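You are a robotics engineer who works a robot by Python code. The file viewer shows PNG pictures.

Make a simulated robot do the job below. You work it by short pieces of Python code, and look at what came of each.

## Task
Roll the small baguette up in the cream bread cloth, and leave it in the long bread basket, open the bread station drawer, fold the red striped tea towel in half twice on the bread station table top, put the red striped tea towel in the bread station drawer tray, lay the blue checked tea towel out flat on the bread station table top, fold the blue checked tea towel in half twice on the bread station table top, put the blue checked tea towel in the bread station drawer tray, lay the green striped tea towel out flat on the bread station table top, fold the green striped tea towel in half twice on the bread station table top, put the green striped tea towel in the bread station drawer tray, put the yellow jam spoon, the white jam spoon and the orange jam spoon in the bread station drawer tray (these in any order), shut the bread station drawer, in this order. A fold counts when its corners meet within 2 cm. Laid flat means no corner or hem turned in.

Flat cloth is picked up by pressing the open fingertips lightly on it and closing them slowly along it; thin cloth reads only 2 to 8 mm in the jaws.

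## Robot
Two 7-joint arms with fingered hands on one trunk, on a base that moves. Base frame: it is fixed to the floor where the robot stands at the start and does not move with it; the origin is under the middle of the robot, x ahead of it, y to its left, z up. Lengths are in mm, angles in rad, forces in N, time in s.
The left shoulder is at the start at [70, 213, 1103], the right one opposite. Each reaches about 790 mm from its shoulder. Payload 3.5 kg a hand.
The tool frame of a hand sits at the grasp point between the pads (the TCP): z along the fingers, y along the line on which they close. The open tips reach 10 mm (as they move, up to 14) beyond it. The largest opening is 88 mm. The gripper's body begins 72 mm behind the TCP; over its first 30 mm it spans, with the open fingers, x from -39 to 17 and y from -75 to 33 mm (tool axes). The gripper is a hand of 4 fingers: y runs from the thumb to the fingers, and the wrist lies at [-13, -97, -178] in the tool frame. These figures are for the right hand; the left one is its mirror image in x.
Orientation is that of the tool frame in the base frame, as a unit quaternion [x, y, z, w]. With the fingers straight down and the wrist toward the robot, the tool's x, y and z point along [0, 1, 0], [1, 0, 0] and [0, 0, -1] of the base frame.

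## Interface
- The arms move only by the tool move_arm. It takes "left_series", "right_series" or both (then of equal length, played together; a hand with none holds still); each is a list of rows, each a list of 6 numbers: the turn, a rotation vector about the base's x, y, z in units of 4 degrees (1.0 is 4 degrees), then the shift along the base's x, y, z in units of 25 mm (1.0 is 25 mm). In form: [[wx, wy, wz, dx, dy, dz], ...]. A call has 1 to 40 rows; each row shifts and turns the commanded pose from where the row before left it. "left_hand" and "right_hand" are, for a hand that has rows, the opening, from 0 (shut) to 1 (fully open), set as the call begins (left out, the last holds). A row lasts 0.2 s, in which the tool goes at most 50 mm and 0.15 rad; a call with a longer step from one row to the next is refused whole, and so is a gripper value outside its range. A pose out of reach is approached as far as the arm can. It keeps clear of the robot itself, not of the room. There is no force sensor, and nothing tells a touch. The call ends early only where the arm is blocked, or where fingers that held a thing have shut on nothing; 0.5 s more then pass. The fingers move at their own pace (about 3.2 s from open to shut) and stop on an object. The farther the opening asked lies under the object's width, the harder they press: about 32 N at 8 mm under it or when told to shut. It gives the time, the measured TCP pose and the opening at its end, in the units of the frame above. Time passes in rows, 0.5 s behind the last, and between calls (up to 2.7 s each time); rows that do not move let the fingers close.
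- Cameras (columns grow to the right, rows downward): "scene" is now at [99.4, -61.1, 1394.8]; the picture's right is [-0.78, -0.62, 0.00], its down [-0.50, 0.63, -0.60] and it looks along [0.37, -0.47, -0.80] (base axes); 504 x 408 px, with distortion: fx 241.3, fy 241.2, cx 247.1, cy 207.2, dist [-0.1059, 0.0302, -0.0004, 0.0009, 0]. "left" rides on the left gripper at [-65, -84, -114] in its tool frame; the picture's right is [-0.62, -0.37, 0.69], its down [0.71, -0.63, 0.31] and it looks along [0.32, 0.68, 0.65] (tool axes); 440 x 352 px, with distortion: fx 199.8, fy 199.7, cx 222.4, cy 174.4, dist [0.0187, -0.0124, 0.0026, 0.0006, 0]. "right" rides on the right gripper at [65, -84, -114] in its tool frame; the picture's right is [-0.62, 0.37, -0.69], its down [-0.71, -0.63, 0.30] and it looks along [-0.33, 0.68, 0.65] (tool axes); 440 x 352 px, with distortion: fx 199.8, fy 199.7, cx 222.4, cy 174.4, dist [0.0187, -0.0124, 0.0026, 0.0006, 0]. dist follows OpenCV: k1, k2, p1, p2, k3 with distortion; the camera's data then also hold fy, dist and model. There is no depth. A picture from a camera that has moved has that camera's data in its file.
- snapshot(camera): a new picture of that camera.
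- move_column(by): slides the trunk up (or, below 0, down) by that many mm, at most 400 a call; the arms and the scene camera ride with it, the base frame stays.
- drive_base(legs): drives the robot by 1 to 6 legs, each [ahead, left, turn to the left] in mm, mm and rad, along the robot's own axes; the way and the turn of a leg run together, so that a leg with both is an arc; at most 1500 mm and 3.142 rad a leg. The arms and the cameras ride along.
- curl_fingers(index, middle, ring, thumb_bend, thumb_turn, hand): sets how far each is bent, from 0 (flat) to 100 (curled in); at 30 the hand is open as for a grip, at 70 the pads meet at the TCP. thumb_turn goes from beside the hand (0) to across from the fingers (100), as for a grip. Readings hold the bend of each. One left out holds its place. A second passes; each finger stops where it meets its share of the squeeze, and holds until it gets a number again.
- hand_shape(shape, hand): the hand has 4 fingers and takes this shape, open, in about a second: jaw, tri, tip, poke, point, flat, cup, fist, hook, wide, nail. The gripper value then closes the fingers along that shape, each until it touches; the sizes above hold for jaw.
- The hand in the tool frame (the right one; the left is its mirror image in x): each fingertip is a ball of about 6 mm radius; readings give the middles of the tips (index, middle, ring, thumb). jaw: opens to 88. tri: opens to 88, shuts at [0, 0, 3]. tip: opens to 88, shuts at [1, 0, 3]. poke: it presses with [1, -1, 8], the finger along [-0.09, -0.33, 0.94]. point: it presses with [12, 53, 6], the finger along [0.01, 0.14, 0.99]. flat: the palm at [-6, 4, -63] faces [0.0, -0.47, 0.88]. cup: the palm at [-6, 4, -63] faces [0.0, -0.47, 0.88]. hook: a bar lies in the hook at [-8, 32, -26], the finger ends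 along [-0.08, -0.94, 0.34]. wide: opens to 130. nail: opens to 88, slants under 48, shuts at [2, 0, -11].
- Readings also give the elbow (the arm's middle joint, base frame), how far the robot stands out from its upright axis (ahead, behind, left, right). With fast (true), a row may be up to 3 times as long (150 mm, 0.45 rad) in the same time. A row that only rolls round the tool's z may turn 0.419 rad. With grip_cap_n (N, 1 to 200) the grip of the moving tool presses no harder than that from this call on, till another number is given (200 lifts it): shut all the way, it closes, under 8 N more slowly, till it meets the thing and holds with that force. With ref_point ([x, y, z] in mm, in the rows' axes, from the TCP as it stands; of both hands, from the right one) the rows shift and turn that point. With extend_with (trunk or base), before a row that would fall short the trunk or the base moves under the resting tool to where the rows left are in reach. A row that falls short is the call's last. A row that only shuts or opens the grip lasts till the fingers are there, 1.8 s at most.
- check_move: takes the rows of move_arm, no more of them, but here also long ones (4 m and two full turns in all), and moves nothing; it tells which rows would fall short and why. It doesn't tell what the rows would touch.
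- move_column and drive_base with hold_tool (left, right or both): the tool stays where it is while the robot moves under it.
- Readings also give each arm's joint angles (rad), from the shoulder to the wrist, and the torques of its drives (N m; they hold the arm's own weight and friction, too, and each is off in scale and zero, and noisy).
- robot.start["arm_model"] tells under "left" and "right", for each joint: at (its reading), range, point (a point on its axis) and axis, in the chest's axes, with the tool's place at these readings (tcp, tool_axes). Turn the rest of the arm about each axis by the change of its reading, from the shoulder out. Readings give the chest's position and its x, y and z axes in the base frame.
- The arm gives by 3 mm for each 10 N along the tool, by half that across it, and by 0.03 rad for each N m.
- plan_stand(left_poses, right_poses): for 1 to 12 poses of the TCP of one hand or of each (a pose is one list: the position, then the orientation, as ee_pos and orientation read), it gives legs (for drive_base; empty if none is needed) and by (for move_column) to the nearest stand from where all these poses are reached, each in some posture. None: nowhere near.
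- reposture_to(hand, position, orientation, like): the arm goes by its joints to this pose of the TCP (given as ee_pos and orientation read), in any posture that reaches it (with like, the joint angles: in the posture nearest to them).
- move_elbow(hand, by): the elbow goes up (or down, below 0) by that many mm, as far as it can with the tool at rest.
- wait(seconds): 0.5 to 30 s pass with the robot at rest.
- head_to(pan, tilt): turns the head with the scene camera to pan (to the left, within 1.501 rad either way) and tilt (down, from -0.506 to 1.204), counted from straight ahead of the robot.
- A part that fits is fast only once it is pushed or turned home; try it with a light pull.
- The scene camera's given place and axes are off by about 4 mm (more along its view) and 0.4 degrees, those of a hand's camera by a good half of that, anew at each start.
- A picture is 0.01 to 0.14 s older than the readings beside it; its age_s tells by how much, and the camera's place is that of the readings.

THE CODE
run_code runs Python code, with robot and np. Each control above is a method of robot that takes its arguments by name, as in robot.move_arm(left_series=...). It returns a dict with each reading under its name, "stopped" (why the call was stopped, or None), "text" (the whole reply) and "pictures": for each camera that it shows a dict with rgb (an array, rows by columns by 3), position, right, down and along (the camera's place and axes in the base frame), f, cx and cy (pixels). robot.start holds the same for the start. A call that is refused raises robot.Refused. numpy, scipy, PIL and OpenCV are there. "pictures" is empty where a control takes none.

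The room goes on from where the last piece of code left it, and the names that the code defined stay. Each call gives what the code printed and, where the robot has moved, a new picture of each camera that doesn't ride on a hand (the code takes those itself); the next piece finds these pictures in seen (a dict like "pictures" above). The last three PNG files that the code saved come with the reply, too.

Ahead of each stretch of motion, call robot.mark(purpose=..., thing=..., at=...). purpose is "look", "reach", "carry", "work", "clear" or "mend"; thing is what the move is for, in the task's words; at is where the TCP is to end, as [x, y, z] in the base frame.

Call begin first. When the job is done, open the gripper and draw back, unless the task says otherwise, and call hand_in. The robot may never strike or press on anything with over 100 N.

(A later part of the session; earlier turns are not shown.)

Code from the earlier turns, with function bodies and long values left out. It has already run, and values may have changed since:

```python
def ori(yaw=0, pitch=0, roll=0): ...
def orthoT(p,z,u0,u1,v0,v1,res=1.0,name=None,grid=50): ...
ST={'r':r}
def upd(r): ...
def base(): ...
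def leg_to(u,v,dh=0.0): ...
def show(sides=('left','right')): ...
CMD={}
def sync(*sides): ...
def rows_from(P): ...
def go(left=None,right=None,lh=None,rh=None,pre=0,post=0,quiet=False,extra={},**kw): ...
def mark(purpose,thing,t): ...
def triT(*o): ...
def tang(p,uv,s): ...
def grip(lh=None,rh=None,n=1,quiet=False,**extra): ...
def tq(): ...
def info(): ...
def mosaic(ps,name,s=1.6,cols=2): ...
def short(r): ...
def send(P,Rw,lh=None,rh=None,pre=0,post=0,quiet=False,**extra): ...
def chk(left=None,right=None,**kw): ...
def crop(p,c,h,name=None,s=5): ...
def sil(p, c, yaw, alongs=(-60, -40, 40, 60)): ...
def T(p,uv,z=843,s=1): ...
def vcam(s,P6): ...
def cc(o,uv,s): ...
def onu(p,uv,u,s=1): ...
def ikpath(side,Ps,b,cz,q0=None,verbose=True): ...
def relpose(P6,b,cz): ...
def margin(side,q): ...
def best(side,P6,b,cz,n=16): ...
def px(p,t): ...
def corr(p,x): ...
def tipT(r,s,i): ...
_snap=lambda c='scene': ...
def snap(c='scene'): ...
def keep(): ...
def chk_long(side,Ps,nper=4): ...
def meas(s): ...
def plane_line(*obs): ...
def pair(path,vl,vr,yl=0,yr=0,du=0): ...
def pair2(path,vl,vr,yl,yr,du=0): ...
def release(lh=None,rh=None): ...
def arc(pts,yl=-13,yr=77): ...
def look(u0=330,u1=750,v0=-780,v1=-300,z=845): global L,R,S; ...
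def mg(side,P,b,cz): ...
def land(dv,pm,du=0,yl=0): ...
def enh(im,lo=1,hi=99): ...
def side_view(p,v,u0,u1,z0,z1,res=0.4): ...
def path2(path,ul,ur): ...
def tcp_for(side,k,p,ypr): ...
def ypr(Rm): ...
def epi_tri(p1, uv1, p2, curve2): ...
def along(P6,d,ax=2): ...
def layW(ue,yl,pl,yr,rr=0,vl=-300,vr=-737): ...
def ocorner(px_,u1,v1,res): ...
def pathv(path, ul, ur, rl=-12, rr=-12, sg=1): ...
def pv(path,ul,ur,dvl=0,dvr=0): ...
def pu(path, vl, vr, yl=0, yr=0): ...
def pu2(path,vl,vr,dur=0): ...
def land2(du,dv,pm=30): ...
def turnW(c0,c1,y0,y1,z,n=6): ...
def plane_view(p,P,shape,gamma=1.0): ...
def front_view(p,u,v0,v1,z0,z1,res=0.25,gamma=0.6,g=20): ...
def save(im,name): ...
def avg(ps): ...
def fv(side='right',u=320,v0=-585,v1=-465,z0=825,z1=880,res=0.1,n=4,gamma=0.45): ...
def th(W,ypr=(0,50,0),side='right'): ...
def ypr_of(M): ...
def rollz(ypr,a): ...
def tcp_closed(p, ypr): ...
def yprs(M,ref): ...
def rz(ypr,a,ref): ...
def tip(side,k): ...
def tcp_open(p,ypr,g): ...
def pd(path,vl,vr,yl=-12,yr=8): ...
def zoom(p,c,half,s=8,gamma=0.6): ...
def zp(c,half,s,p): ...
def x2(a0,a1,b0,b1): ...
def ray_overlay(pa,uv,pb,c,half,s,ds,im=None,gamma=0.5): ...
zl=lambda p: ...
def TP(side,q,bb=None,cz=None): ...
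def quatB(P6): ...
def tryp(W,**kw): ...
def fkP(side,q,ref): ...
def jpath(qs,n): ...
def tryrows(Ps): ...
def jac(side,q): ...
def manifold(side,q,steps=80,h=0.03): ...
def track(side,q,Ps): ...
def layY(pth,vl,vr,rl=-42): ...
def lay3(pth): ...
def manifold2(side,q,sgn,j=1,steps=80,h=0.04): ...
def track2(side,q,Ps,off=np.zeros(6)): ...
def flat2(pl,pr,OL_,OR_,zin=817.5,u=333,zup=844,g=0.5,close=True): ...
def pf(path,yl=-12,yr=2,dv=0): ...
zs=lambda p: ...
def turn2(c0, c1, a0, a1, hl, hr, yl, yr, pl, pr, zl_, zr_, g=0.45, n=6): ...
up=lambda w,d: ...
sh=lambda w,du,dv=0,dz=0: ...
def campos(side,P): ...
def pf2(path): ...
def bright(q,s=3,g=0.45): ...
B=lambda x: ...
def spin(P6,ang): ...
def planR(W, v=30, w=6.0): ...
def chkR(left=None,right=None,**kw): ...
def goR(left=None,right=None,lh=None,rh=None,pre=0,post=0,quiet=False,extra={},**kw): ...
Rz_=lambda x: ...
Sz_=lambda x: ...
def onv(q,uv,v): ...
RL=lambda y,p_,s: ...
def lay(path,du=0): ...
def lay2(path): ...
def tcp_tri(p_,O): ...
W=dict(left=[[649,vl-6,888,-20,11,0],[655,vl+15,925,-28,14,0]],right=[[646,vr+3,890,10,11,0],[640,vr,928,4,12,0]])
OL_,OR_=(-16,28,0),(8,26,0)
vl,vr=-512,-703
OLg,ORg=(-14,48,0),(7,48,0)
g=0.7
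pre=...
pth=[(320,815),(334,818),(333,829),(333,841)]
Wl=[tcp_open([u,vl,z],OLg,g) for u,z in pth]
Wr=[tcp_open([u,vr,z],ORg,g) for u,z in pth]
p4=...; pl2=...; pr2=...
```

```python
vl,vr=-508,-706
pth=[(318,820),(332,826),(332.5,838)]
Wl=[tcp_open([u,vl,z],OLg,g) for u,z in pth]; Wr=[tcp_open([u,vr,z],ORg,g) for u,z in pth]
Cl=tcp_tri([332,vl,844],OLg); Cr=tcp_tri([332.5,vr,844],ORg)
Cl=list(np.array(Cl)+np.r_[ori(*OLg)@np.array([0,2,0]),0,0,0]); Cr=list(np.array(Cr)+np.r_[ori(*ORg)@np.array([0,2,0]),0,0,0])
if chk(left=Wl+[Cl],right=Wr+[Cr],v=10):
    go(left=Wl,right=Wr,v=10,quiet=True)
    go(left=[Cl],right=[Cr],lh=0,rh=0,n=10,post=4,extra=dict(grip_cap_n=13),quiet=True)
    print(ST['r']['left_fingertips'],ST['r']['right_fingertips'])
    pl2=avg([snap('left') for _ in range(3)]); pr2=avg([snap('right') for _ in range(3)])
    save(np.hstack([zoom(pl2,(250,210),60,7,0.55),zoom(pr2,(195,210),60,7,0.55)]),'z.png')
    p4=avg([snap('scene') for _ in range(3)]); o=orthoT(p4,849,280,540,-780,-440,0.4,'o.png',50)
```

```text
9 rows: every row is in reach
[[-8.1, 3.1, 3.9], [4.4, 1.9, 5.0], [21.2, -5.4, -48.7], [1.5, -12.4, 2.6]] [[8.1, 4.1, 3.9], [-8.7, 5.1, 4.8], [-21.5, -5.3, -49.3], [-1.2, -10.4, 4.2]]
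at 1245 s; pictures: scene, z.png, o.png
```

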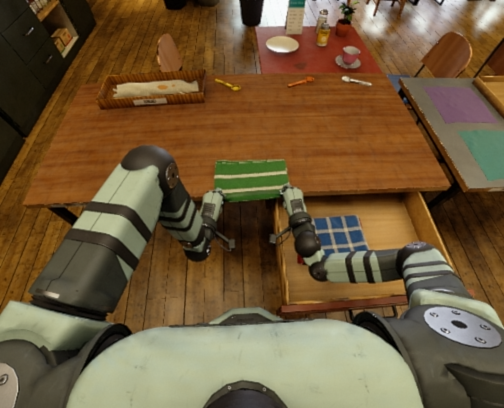

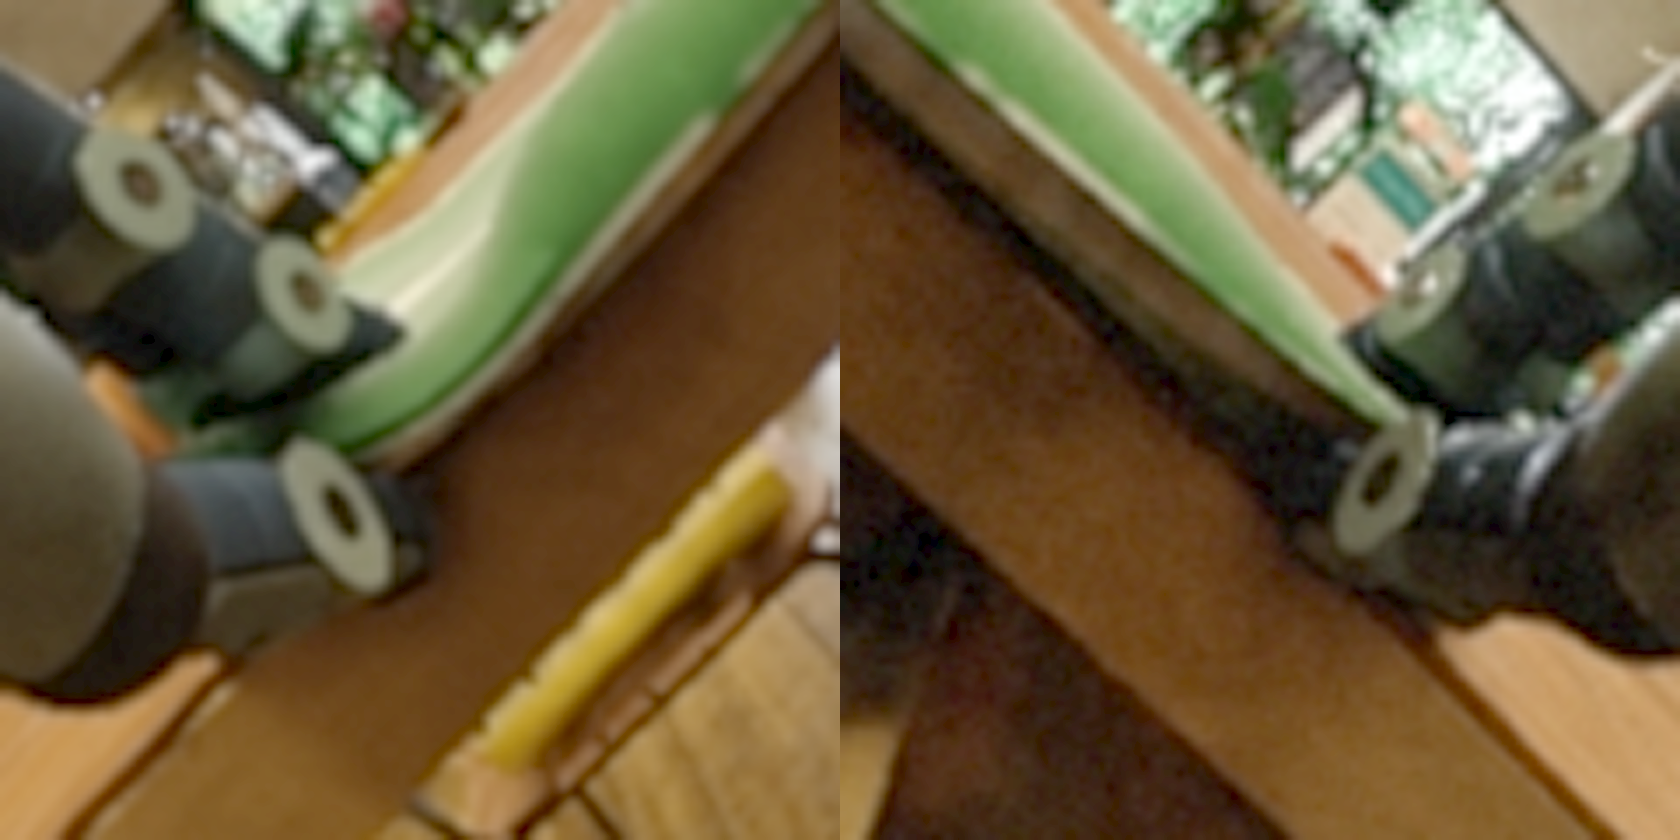

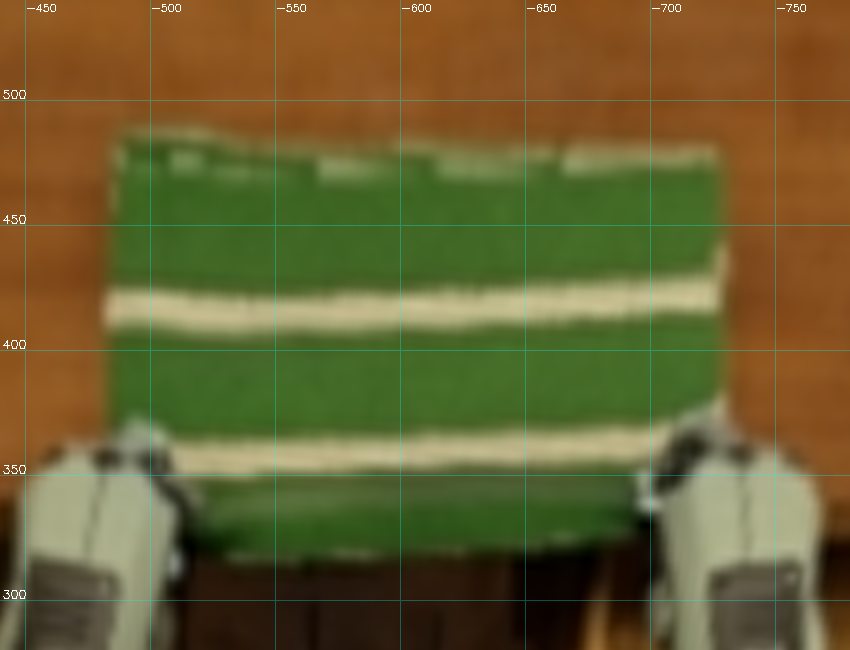

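```python
vl,vr=CMD['left'][1],CMD['right'][1]
W=pd([(338,875,44),(350,925,34),(368,985,24),(378,1035,17)],vl,vr,-12,8)
if chk(**W,v=22,w=5):
    mark('carry','green striped tea towel',[180,-778,770])
    go(**W,v=22,w=5)
    print(ST['r']['left_fingertips'],ST['r']['right_fingertips'])
    pl2=avg([snap('left') for _ in range(2)]); pr2=avg([snap('right') for _ in range(2)])
    save(np.hstack([bright(pl2,2,0.5),bright(pr2,2,0.5)]),'h.png')
```

```text
10 rows: every row is in reach
t 1248.0 stopped None base [-188.49 -567.72    0.01] chest z 1223.6
  left [ 377.3 -507.2 1035.3] ypr [-12.   16.6   0.2] gap 0.0 bend [68.0, 71.0, 100.0, 70.0, 100.0] elbow [ 122. -303. 1388.] q [ 2.24  0.22  0.7   1.95  0.55  0.54 -0.2 ]
  right [ 379.9 -705.  1035.7] ypr [ 7.7 17.1 -0.2] gap 0.0 bend [67.0, 69.0, 100.0, 70.0, 100.0] elbow [ 108. -959. 1164.] q [ 1.25  0.75  2.07  1.96  1.23  0.86 -0.88]
   err left [-0.7  1.8  0.3 -0.  -0.4  0.2]
   err right [ 1.9  0.5  0.7 -0.3  0.1 -0.2]
[[-8.1, 3.1, 3.9], [5.6, 2.7, 4.9], [20.5, -3.9, -55.0], [1.5, -12.4, 2.6]] [[5.6, 3.7, 4.4], [-6.2, 4.7, 5.0], [-20.8, -4.2, -54.5], [-1.2, -9.3, 4.3]]
at 1250 s; pictures: scene, h.png
```

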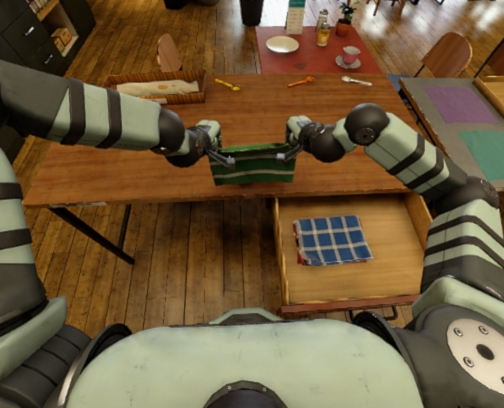

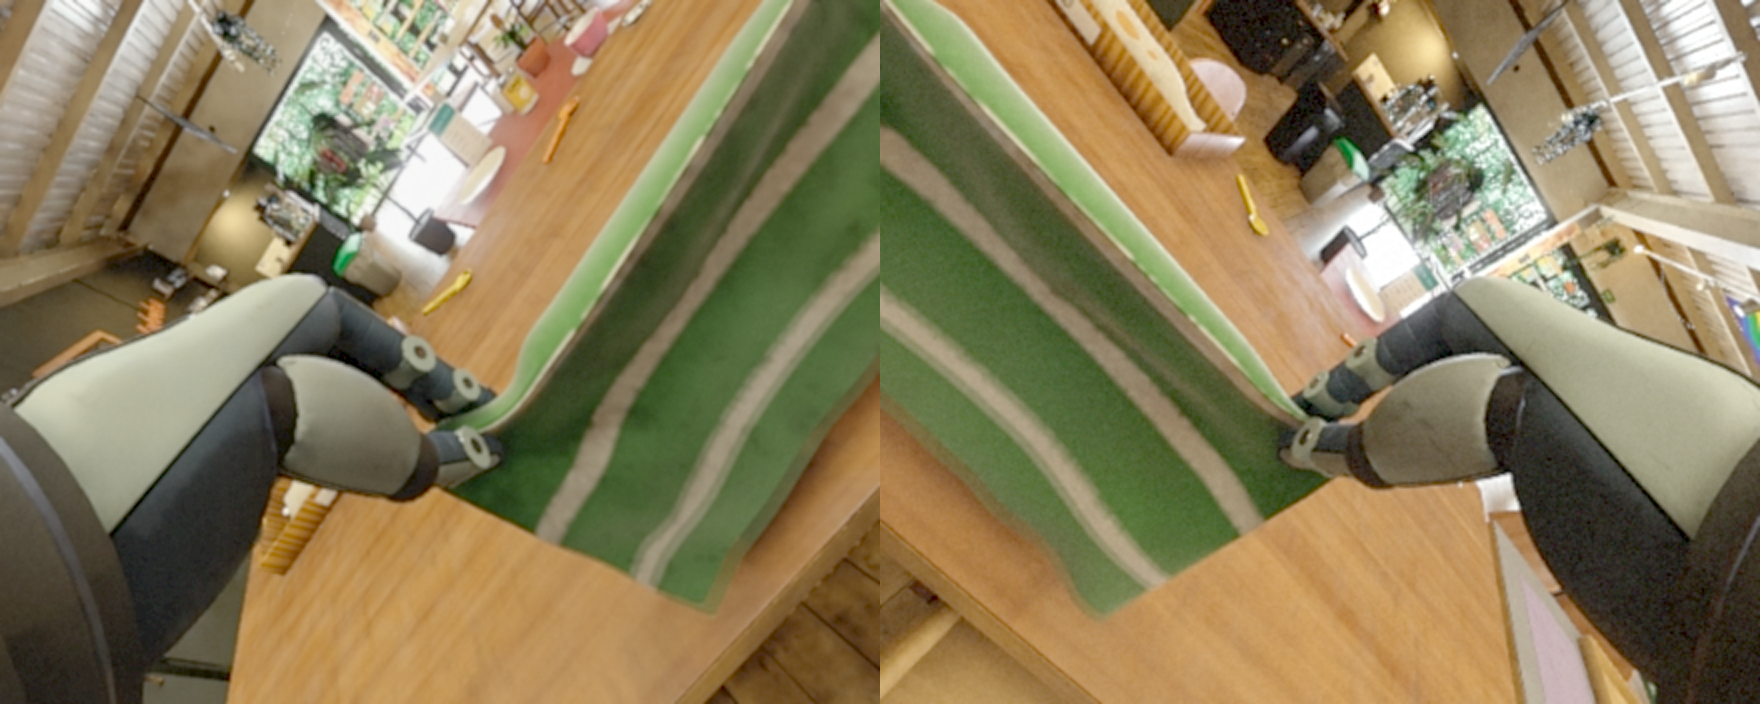

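```python
upd(robot.drive_base(legs=[leg_to(-256,-850)])); sync(); show()
p4=avg([snap('scene') for _ in range(4)]); o=orthoT(p4,738,80,400,-1080,-690,0.45,'o.png',50)
save(zoom(p4,(250,180),70,6,0.5),'z.png')
pl2=avg([snap('left') for _ in range(2)]); pr2=avg([snap('right') for _ in range(2)])
save(np.hstack([bright(pl2,2,0.5),bright(pr2,2,0.5)]),'h.png')
```

```text
t 1252.5 stopped None base [-257.63 -850.54   -0.  ] chest z 1223.5
  left [ 309.4 -793.9 1035.9] ypr [-12.3  16.7   0.1] gap 0.0 bend [68.0, 71.0, 100.0, 70.0, 100.0] elbow [  55. -587. 1388.] q [ 2.24  0.22  0.7   1.94  0.55  0.54 -0.2 ]
  right [ 310.8 -990.8 1035.4] ypr [ 7.5 17.1 -0.1] gap 0.0 bend [67.0, 69.0, 100.0, 70.0, 100.0] elbow [   38. -1243.  1164.] q [ 1.25  0.75  2.06  1.96  1.23  0.87 -0.88]
at 1254 s; pictures: scene, o.png, z.png, h.png
```

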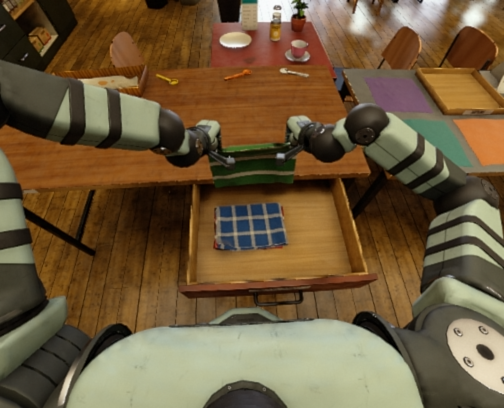

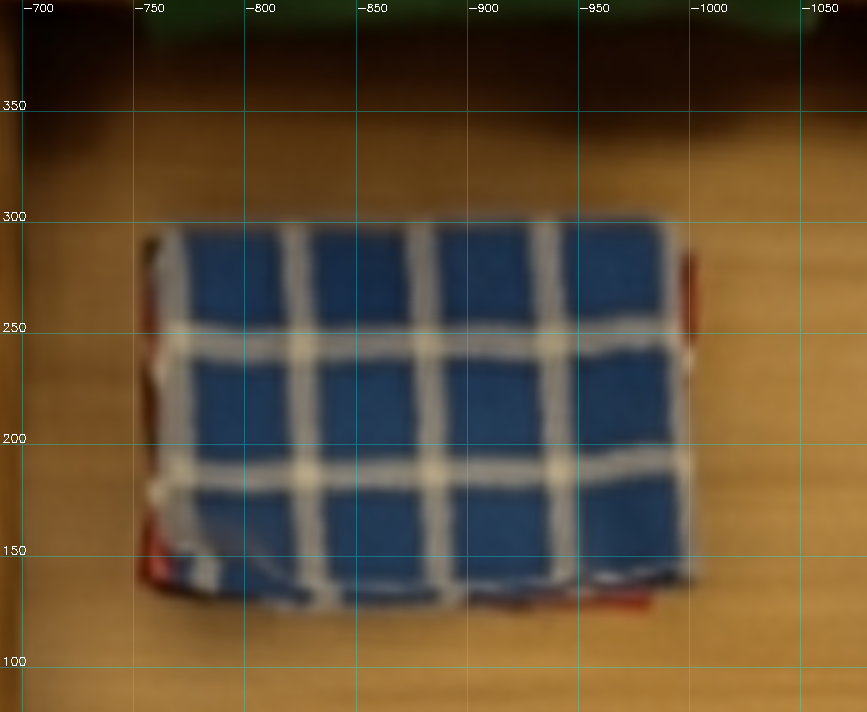

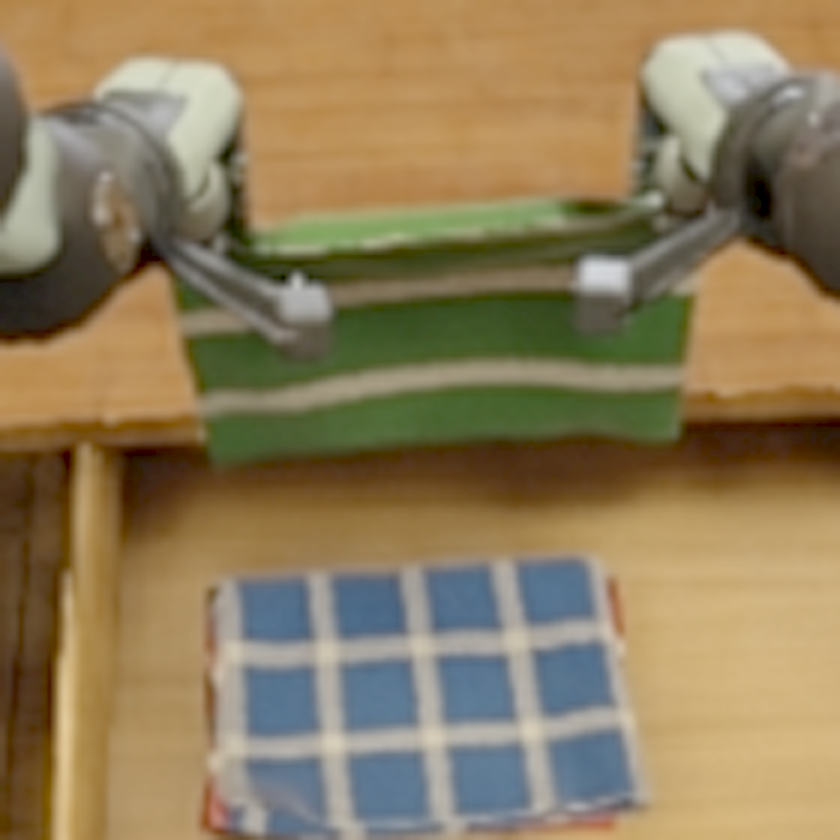

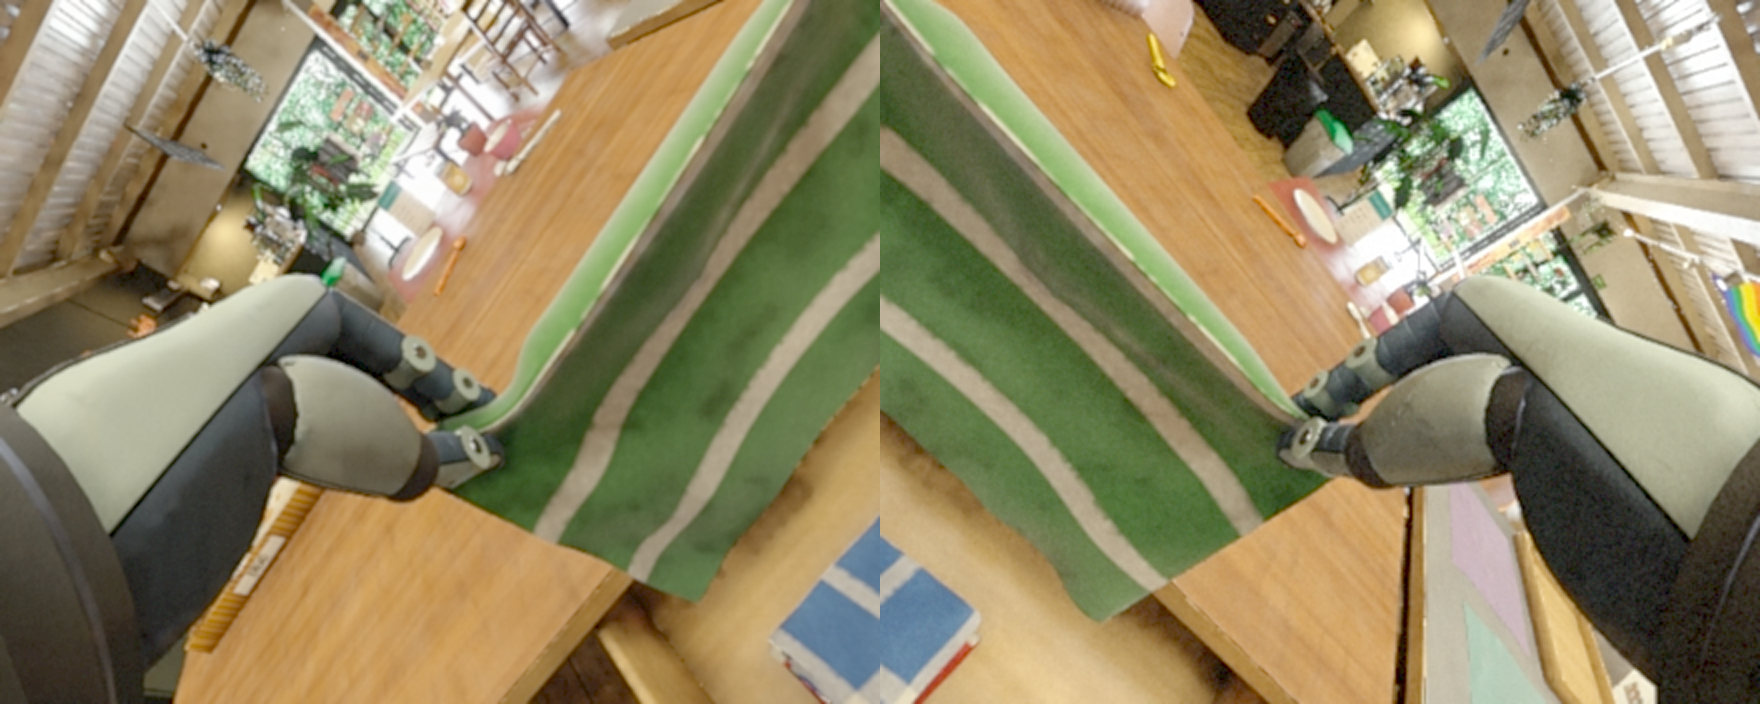

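```python
for z in (895,885,875): print(z,T(pl2,(348,301),z),T(p4,zp((250,180),70,6,(215,465)),z),'|',T(pr2,(110,311),z),T(p4,zp((250,180),70,6,(680,440)),z))
vl,vr=-782,-979
pth=[(300,985,14),(300,935,12),(314,903,11),(312,890,11),(298,872,11),(268,835,12),(222,792,14),(180,764,15)]
chk(**pd(pth,vl,vr,-12,8),v=20,w=5)
```

```text
895 [ 278.4 -777.5  895. ] [ 273.1 -779.   895. ] | [  280.3 -1017.4   895. ] [  275.3 -1016.4   895. ]
885 [ 282.6 -775.1  885. ] [ 279.9 -777.8  885. ] | [  284.3 -1020.9   885. ] [  282.1 -1019.1   885. ]
875 [ 286.7 -772.7  875. ] [ 286.7 -776.7  875. ] | [  288.4 -1024.4   875. ] [  289.  -1021.8   875. ]
18 rows: every row is in reach
at 1254 s; pictures: scene
```

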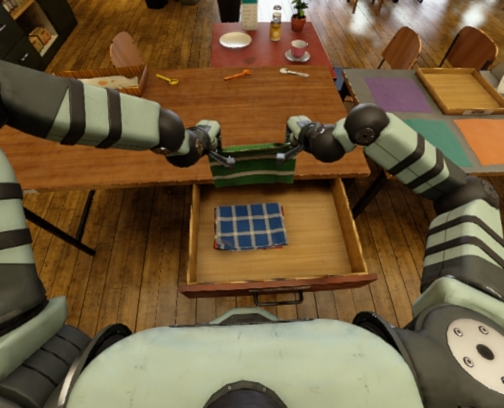

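```python
W=pd([(302,990,15),(305,945,13),(316,906,12)],vl,vr,-12,8)
if chk(**W,v=18,w=5):
    go(**W,v=18,w=5,quiet=True)
    pl2=avg([snap('left') for _ in range(2)]); pr2=avg([snap('right') for _ in range(2)])
    save(np.hstack([bright(pl2,2,0.5),bright(pr2,2,0.5)]),'h.png')
    save(np.hstack([orthoT(pl2,735,200,330,-1020,-740,0.35,None,20),orthoT(pr2,735,200,330,-1020,-740,0.35,None,20)]),'o2.png')
    p4=avg([snap('scene') for _ in range(3)]); save(zoom(p4,(250,205),55,8,0.5),'z.png')
```

```text
9 rows: every row is in reach
at 1257 s; pictures: scene, h.png, o2.png, z.png
```

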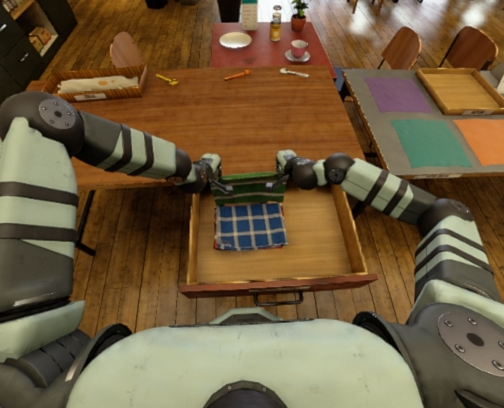

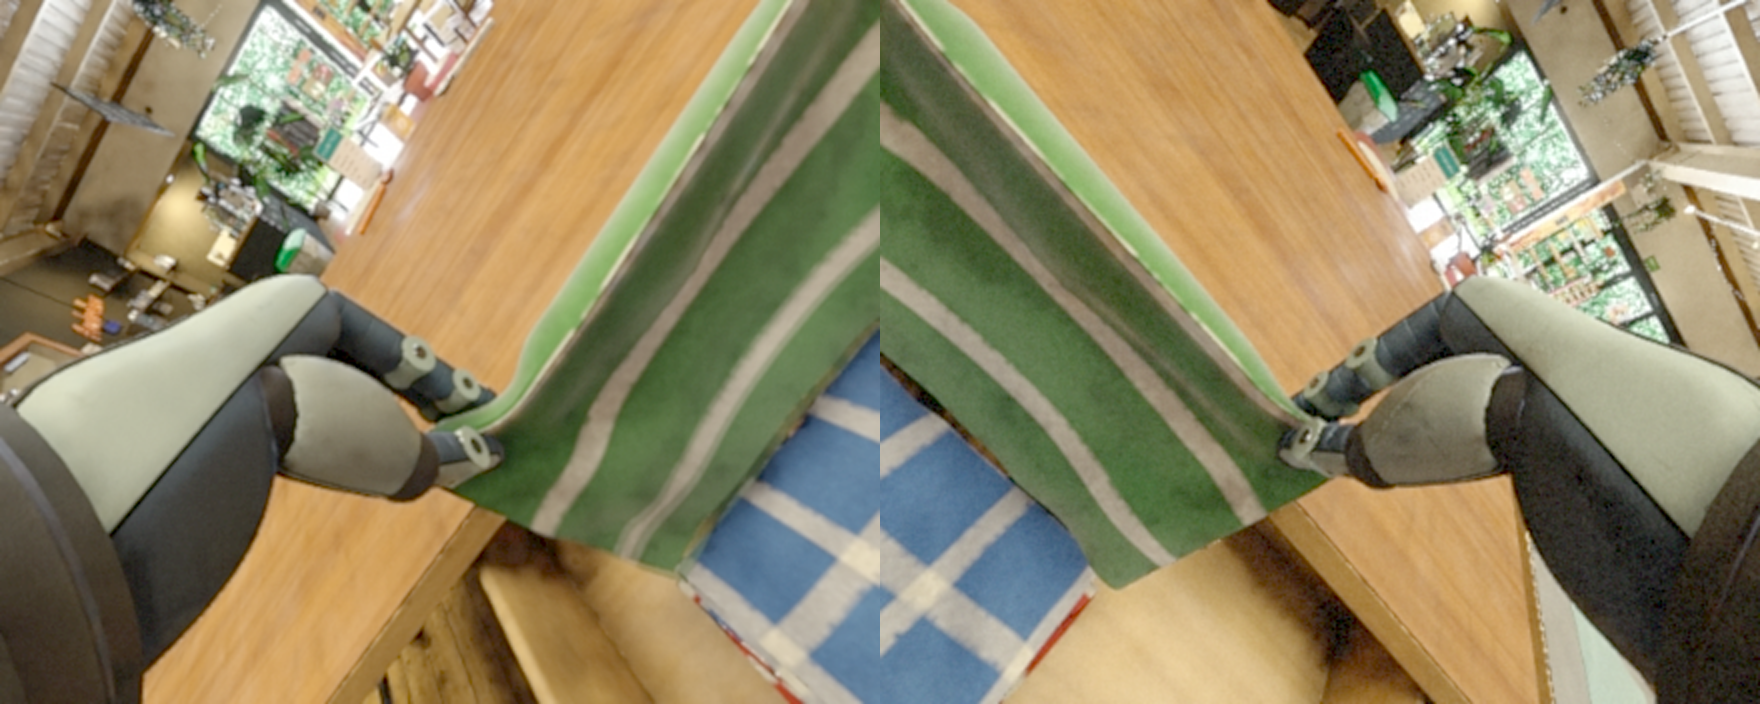

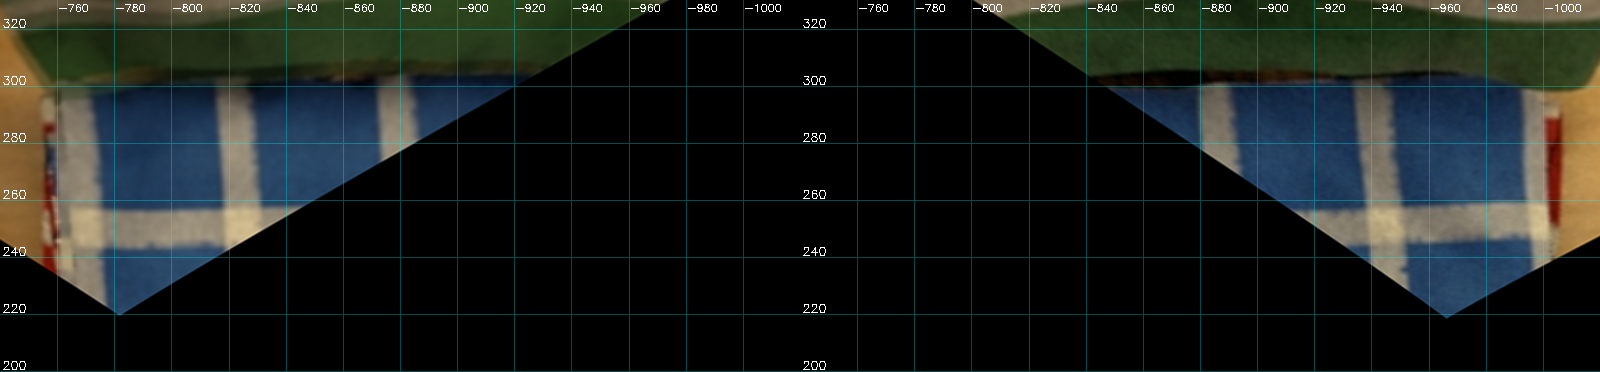

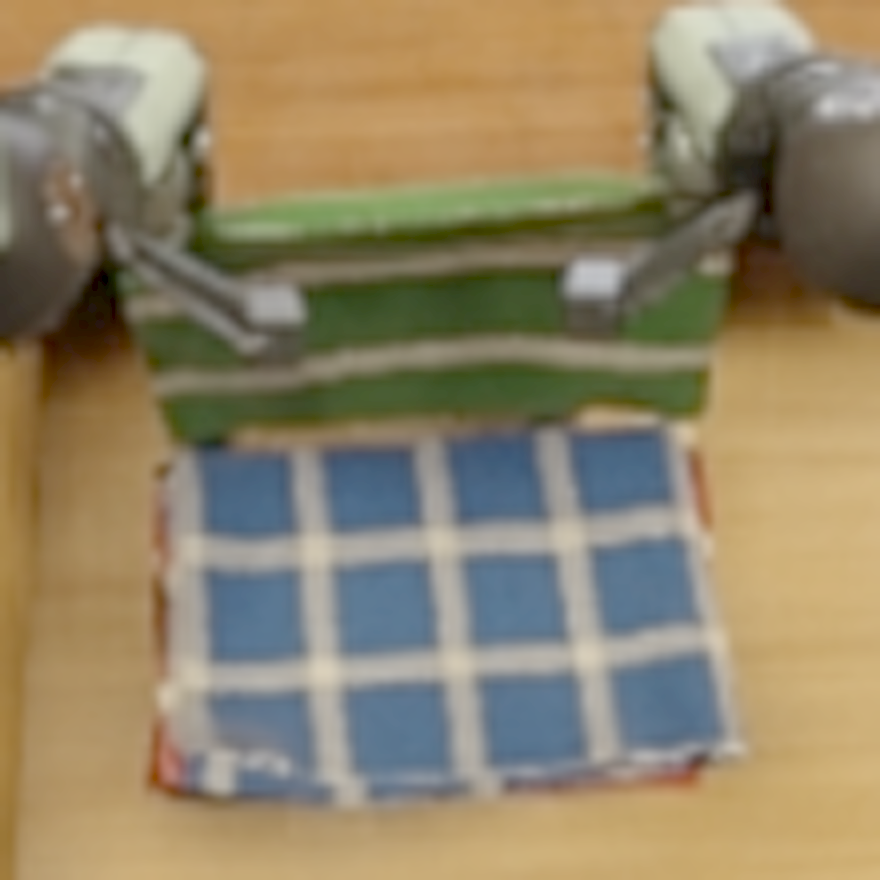

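```python
W=pd([(320,892,12),(319,876,12),(305,873,12),(288,869,12),(270,856,12)],vl,vr,-12,8)
if chk(**W,v=9,w=5):
    go(**W,v=9,w=5,quiet=True)
    pl2=avg([snap('left') for _ in range(2)]); pr2=avg([snap('right') for _ in range(2)])
    save(np.hstack([bright(pl2,2,0.5),bright(pr2,2,0.5)]),'h.png')
    p4=avg([snap('scene') for _ in range(3)]); save(zoom(p4,(250,205),55,8,0.5),'z.png')
```

```text
11 rows: every row is in reach
at 1260 s; pictures: scene, h.png, z.png
```

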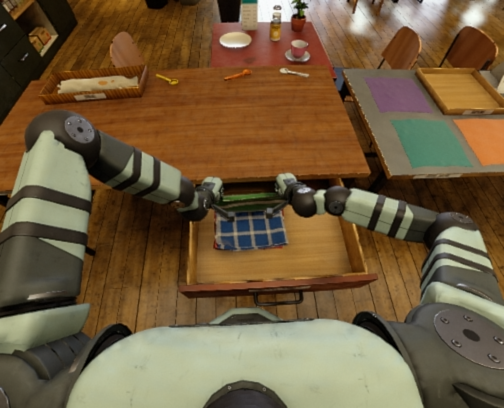

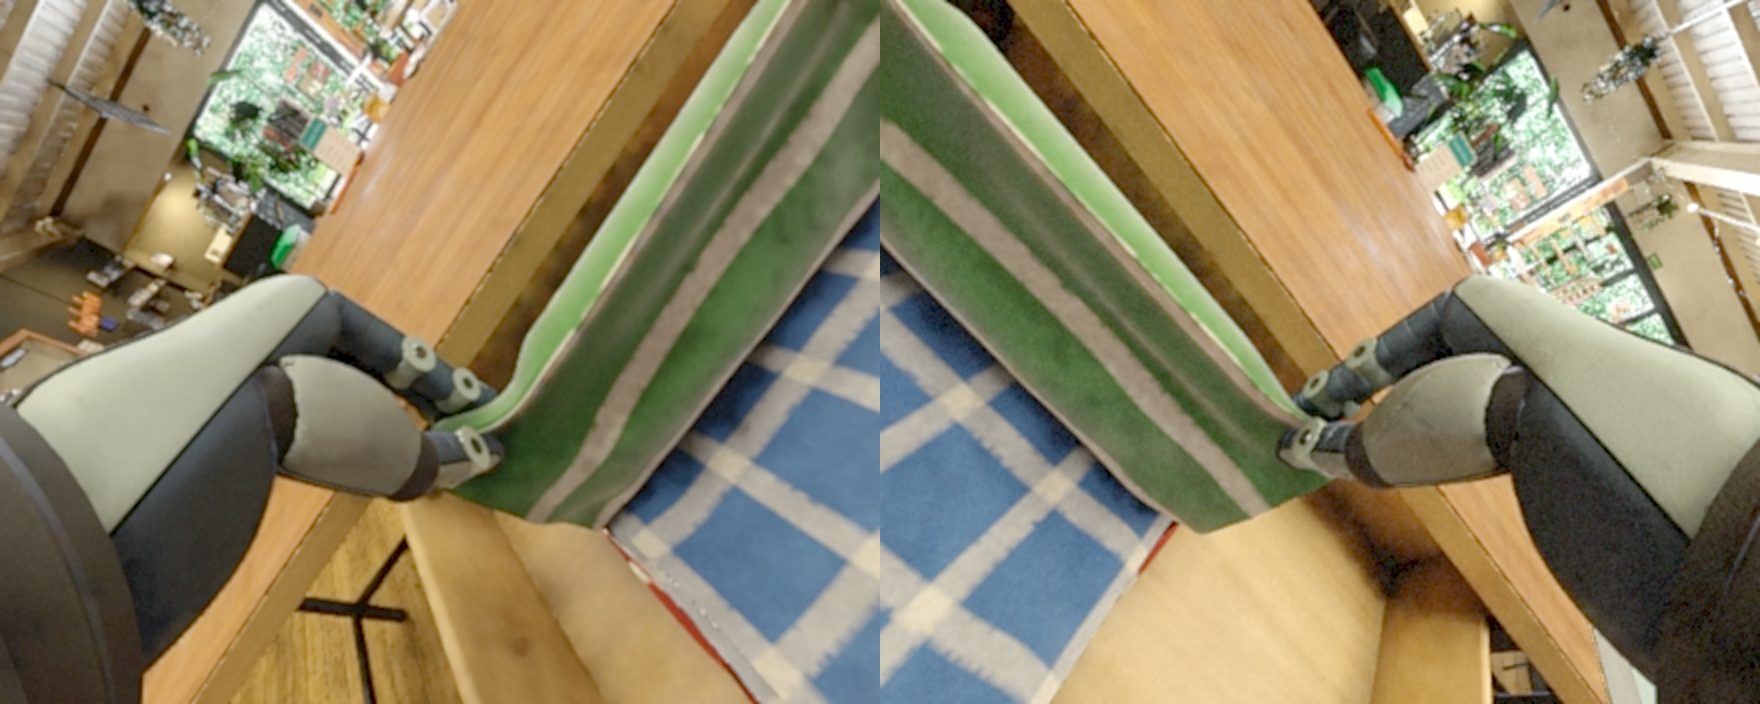

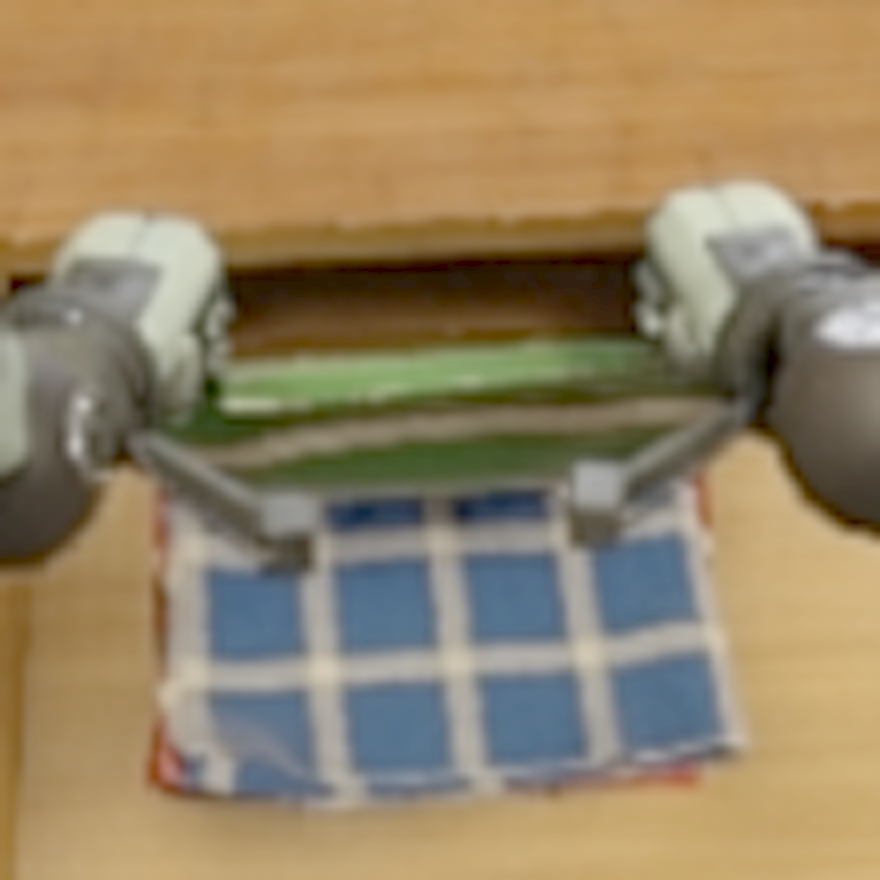

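```python
W=pd([(240,826,13),(203,785,14),(174,759,15)],vl,vr,-12,8)
if chk(**W,v=13,w=5):
    go(**W,v=13,w=5)
    pl2=avg([snap('left') for _ in range(3)]); pr2=avg([snap('right') for _ in range(3)])
    save(np.hstack([bright(pl2,2,0.5),bright(pr2,2,0.5)]),'h.png')
    p4=avg([snap('scene') for _ in range(3)]); o=orthoT(p4,738,80,400,-1080,-690,0.45,'o.png',50)
```

```text
12 rows: every row is in reach
t 1262.5 stopped None base [-257.63 -850.54   -0.  ] chest z 1223.4
  left [ 174.1 -781.   759.3] ypr [-12.1  14.8   0.1] gap 0.0 bend [68.0, 71.0, 100.0, 70.0, 100.0] elbow [ 106. -640. 1177.] q [ 1.5   0.01  0.38  1.84  0.14  1.21 -0.32]
  right [ 173.8 -977.8  759.4] ypr [ 8.3 15.  -0.1] gap 0.0 bend [67.0, 69.0, 100.0, 70.0, 100.0] elbow [  -26. -1242.  1055.] q [ 0.82  0.75  1.16  1.86 -0.72  0.95 -2.  ]
   err left [ 0.1  1.   0.3 -0.1 -0.2  0.1]
   err right [-0.2  1.2  0.4  0.3 -0.  -0.1]
at 1262 s; pictures: scene, h.png, o.png
```

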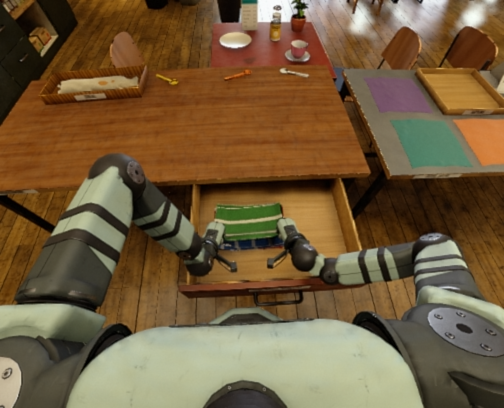

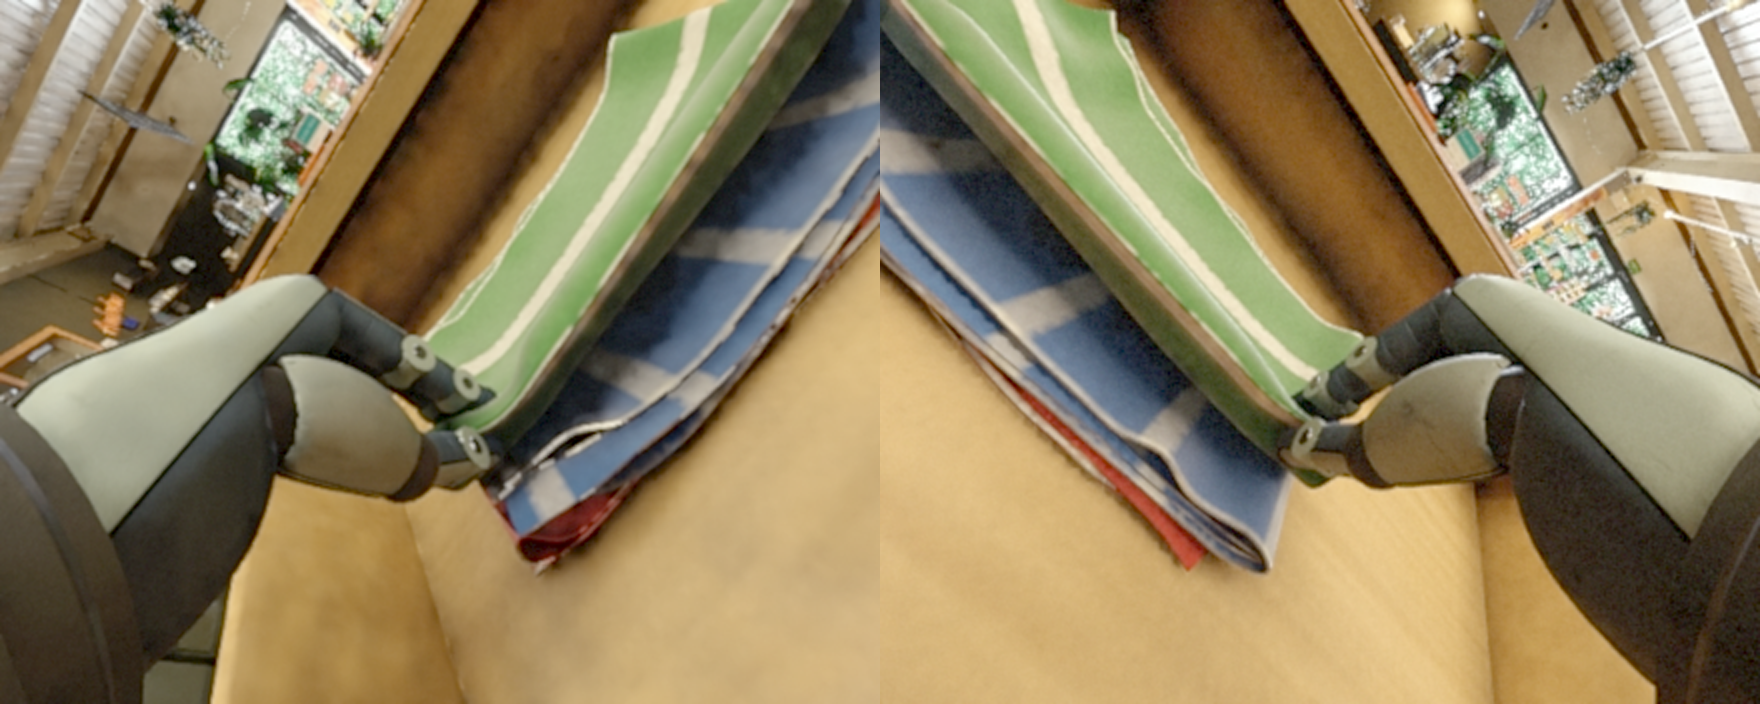

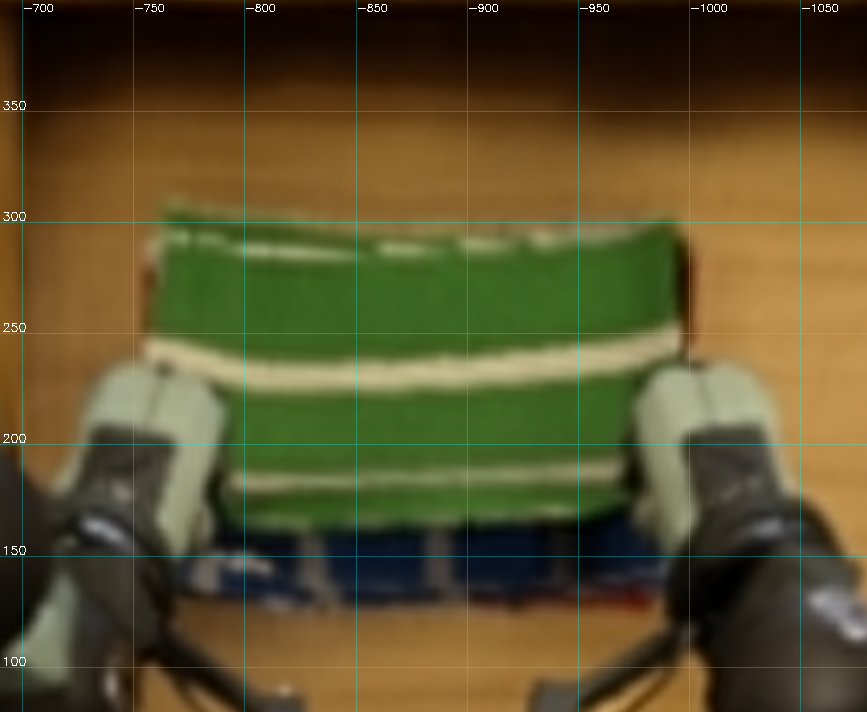

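```python
show()
print(CMD)
p=snap('scene'); save(bright(p,2,0.8),'a.png')
```

```text
t 1262.5 stopped None base [-257.63 -850.54   -0.  ] chest z 1223.4
  left [ 174.1 -781.   759.3] ypr [-12.1  14.8   0.1] gap 0.0 bend [68.0, 71.0, 100.0, 70.0, 100.0] elbow [ 106. -640. 1177.] q [ 1.5   0.01  0.38  1.84  0.14  1.21 -0.32]
  right [ 173.8 -977.8  759.4] ypr [ 8.3 15.  -0.1] gap 0.0 bend [67.0, 69.0, 100.0, 70.0, 100.0] elbow [  -26. -1242.  1055.] q [ 0.82  0.75  1.16  1.86 -0.72  0.95 -2.  ]
{'left': array([ 174., -782.,  759.,  -12.,   15.,    0.]), 'right': array([ 174., -979.,  759.,    8.,   15.,    0.])}
at 1262 s; pictures: a.png
```

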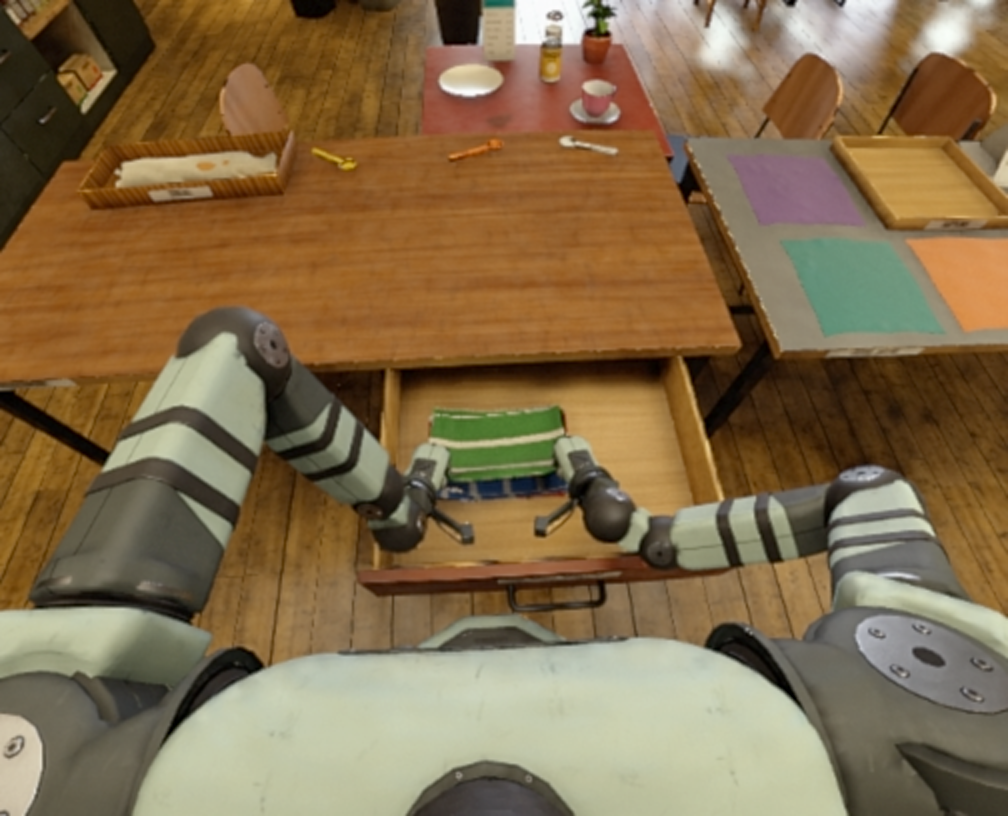

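```python
pl=snap('left'); pr=snap('right')
save(bright(pl,2,0.7),'a.png'); save(bright(pr,2,0.7),'b.png')
```

```text
at 1262 s; pictures: a.png, b.png
```

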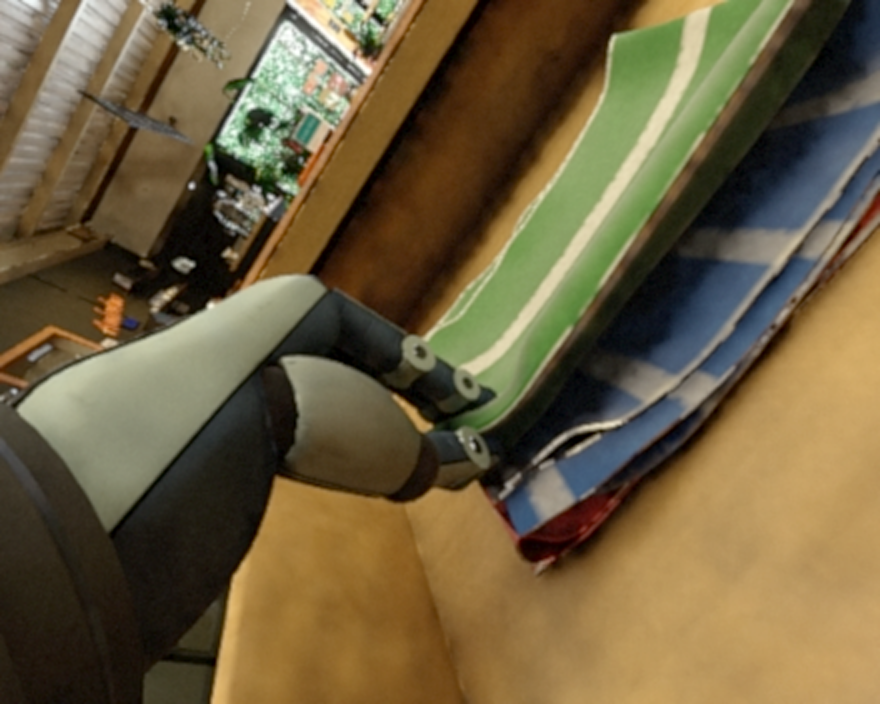

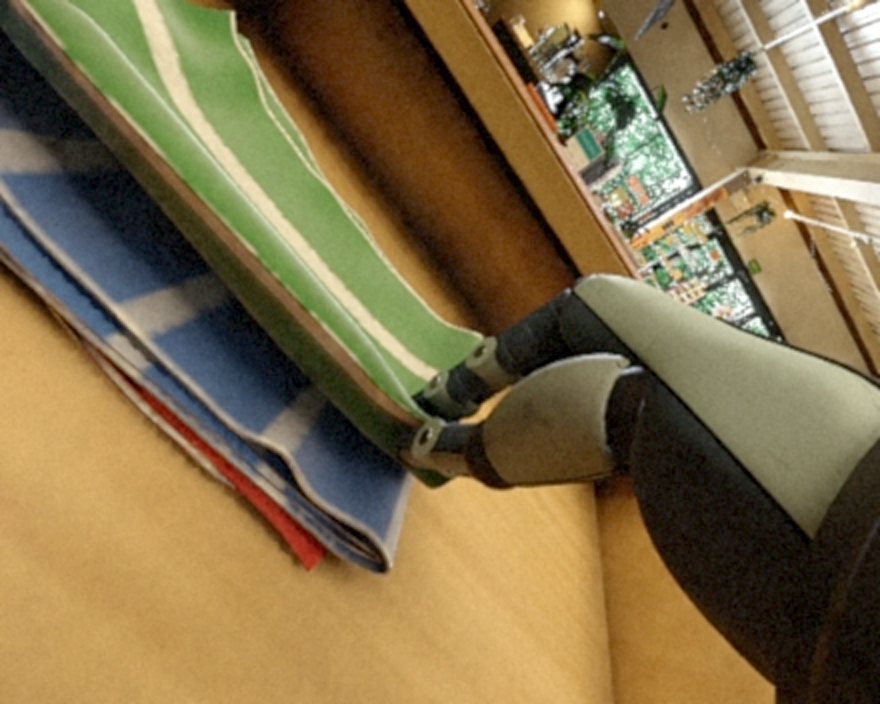

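```python
mark('clear','green striped tea towel',[160,-880,763])
go(**pd([(160,763,13)],vl,vr,-12,8),lh=0.75,rh=0.75,n=10)
pl=snap('left'); pr=snap('right')
save(bright(pl,2,0.7),'a.png'); save(bright(pr,2,0.7),'b.png')
```

```text
t 1264.7 stopped None base [-257.63 -850.54   -0.  ] chest z 1223.4
  left [ 160.7 -780.6  762.7] ypr [-12.   13.1   0.1] gap 64.3 bend [40.0, 40.0, 95.0, 41.0, 98.0] elbow [ 105. -633. 1178.] q [ 1.51  0.05  0.42  1.89  0.18  1.22 -0.33]
  right [ 160.4 -978.   762.7] ypr [ 8.1 13.2 -0.3] gap 68.0 bend [40.0, 40.0, 95.0, 38.0, 99.0] elbow [  -30. -1246.  1056.] q [ 0.8   0.77  1.17  1.92 -0.72  0.98 -2.02]
   err left [ 0.7  1.4 -0.3 -0.   0.1  0.1]
   err right [ 0.4  1.  -0.3  0.1  0.2 -0.3]
at 1265 s; pictures: scene, a.png, b.png
```

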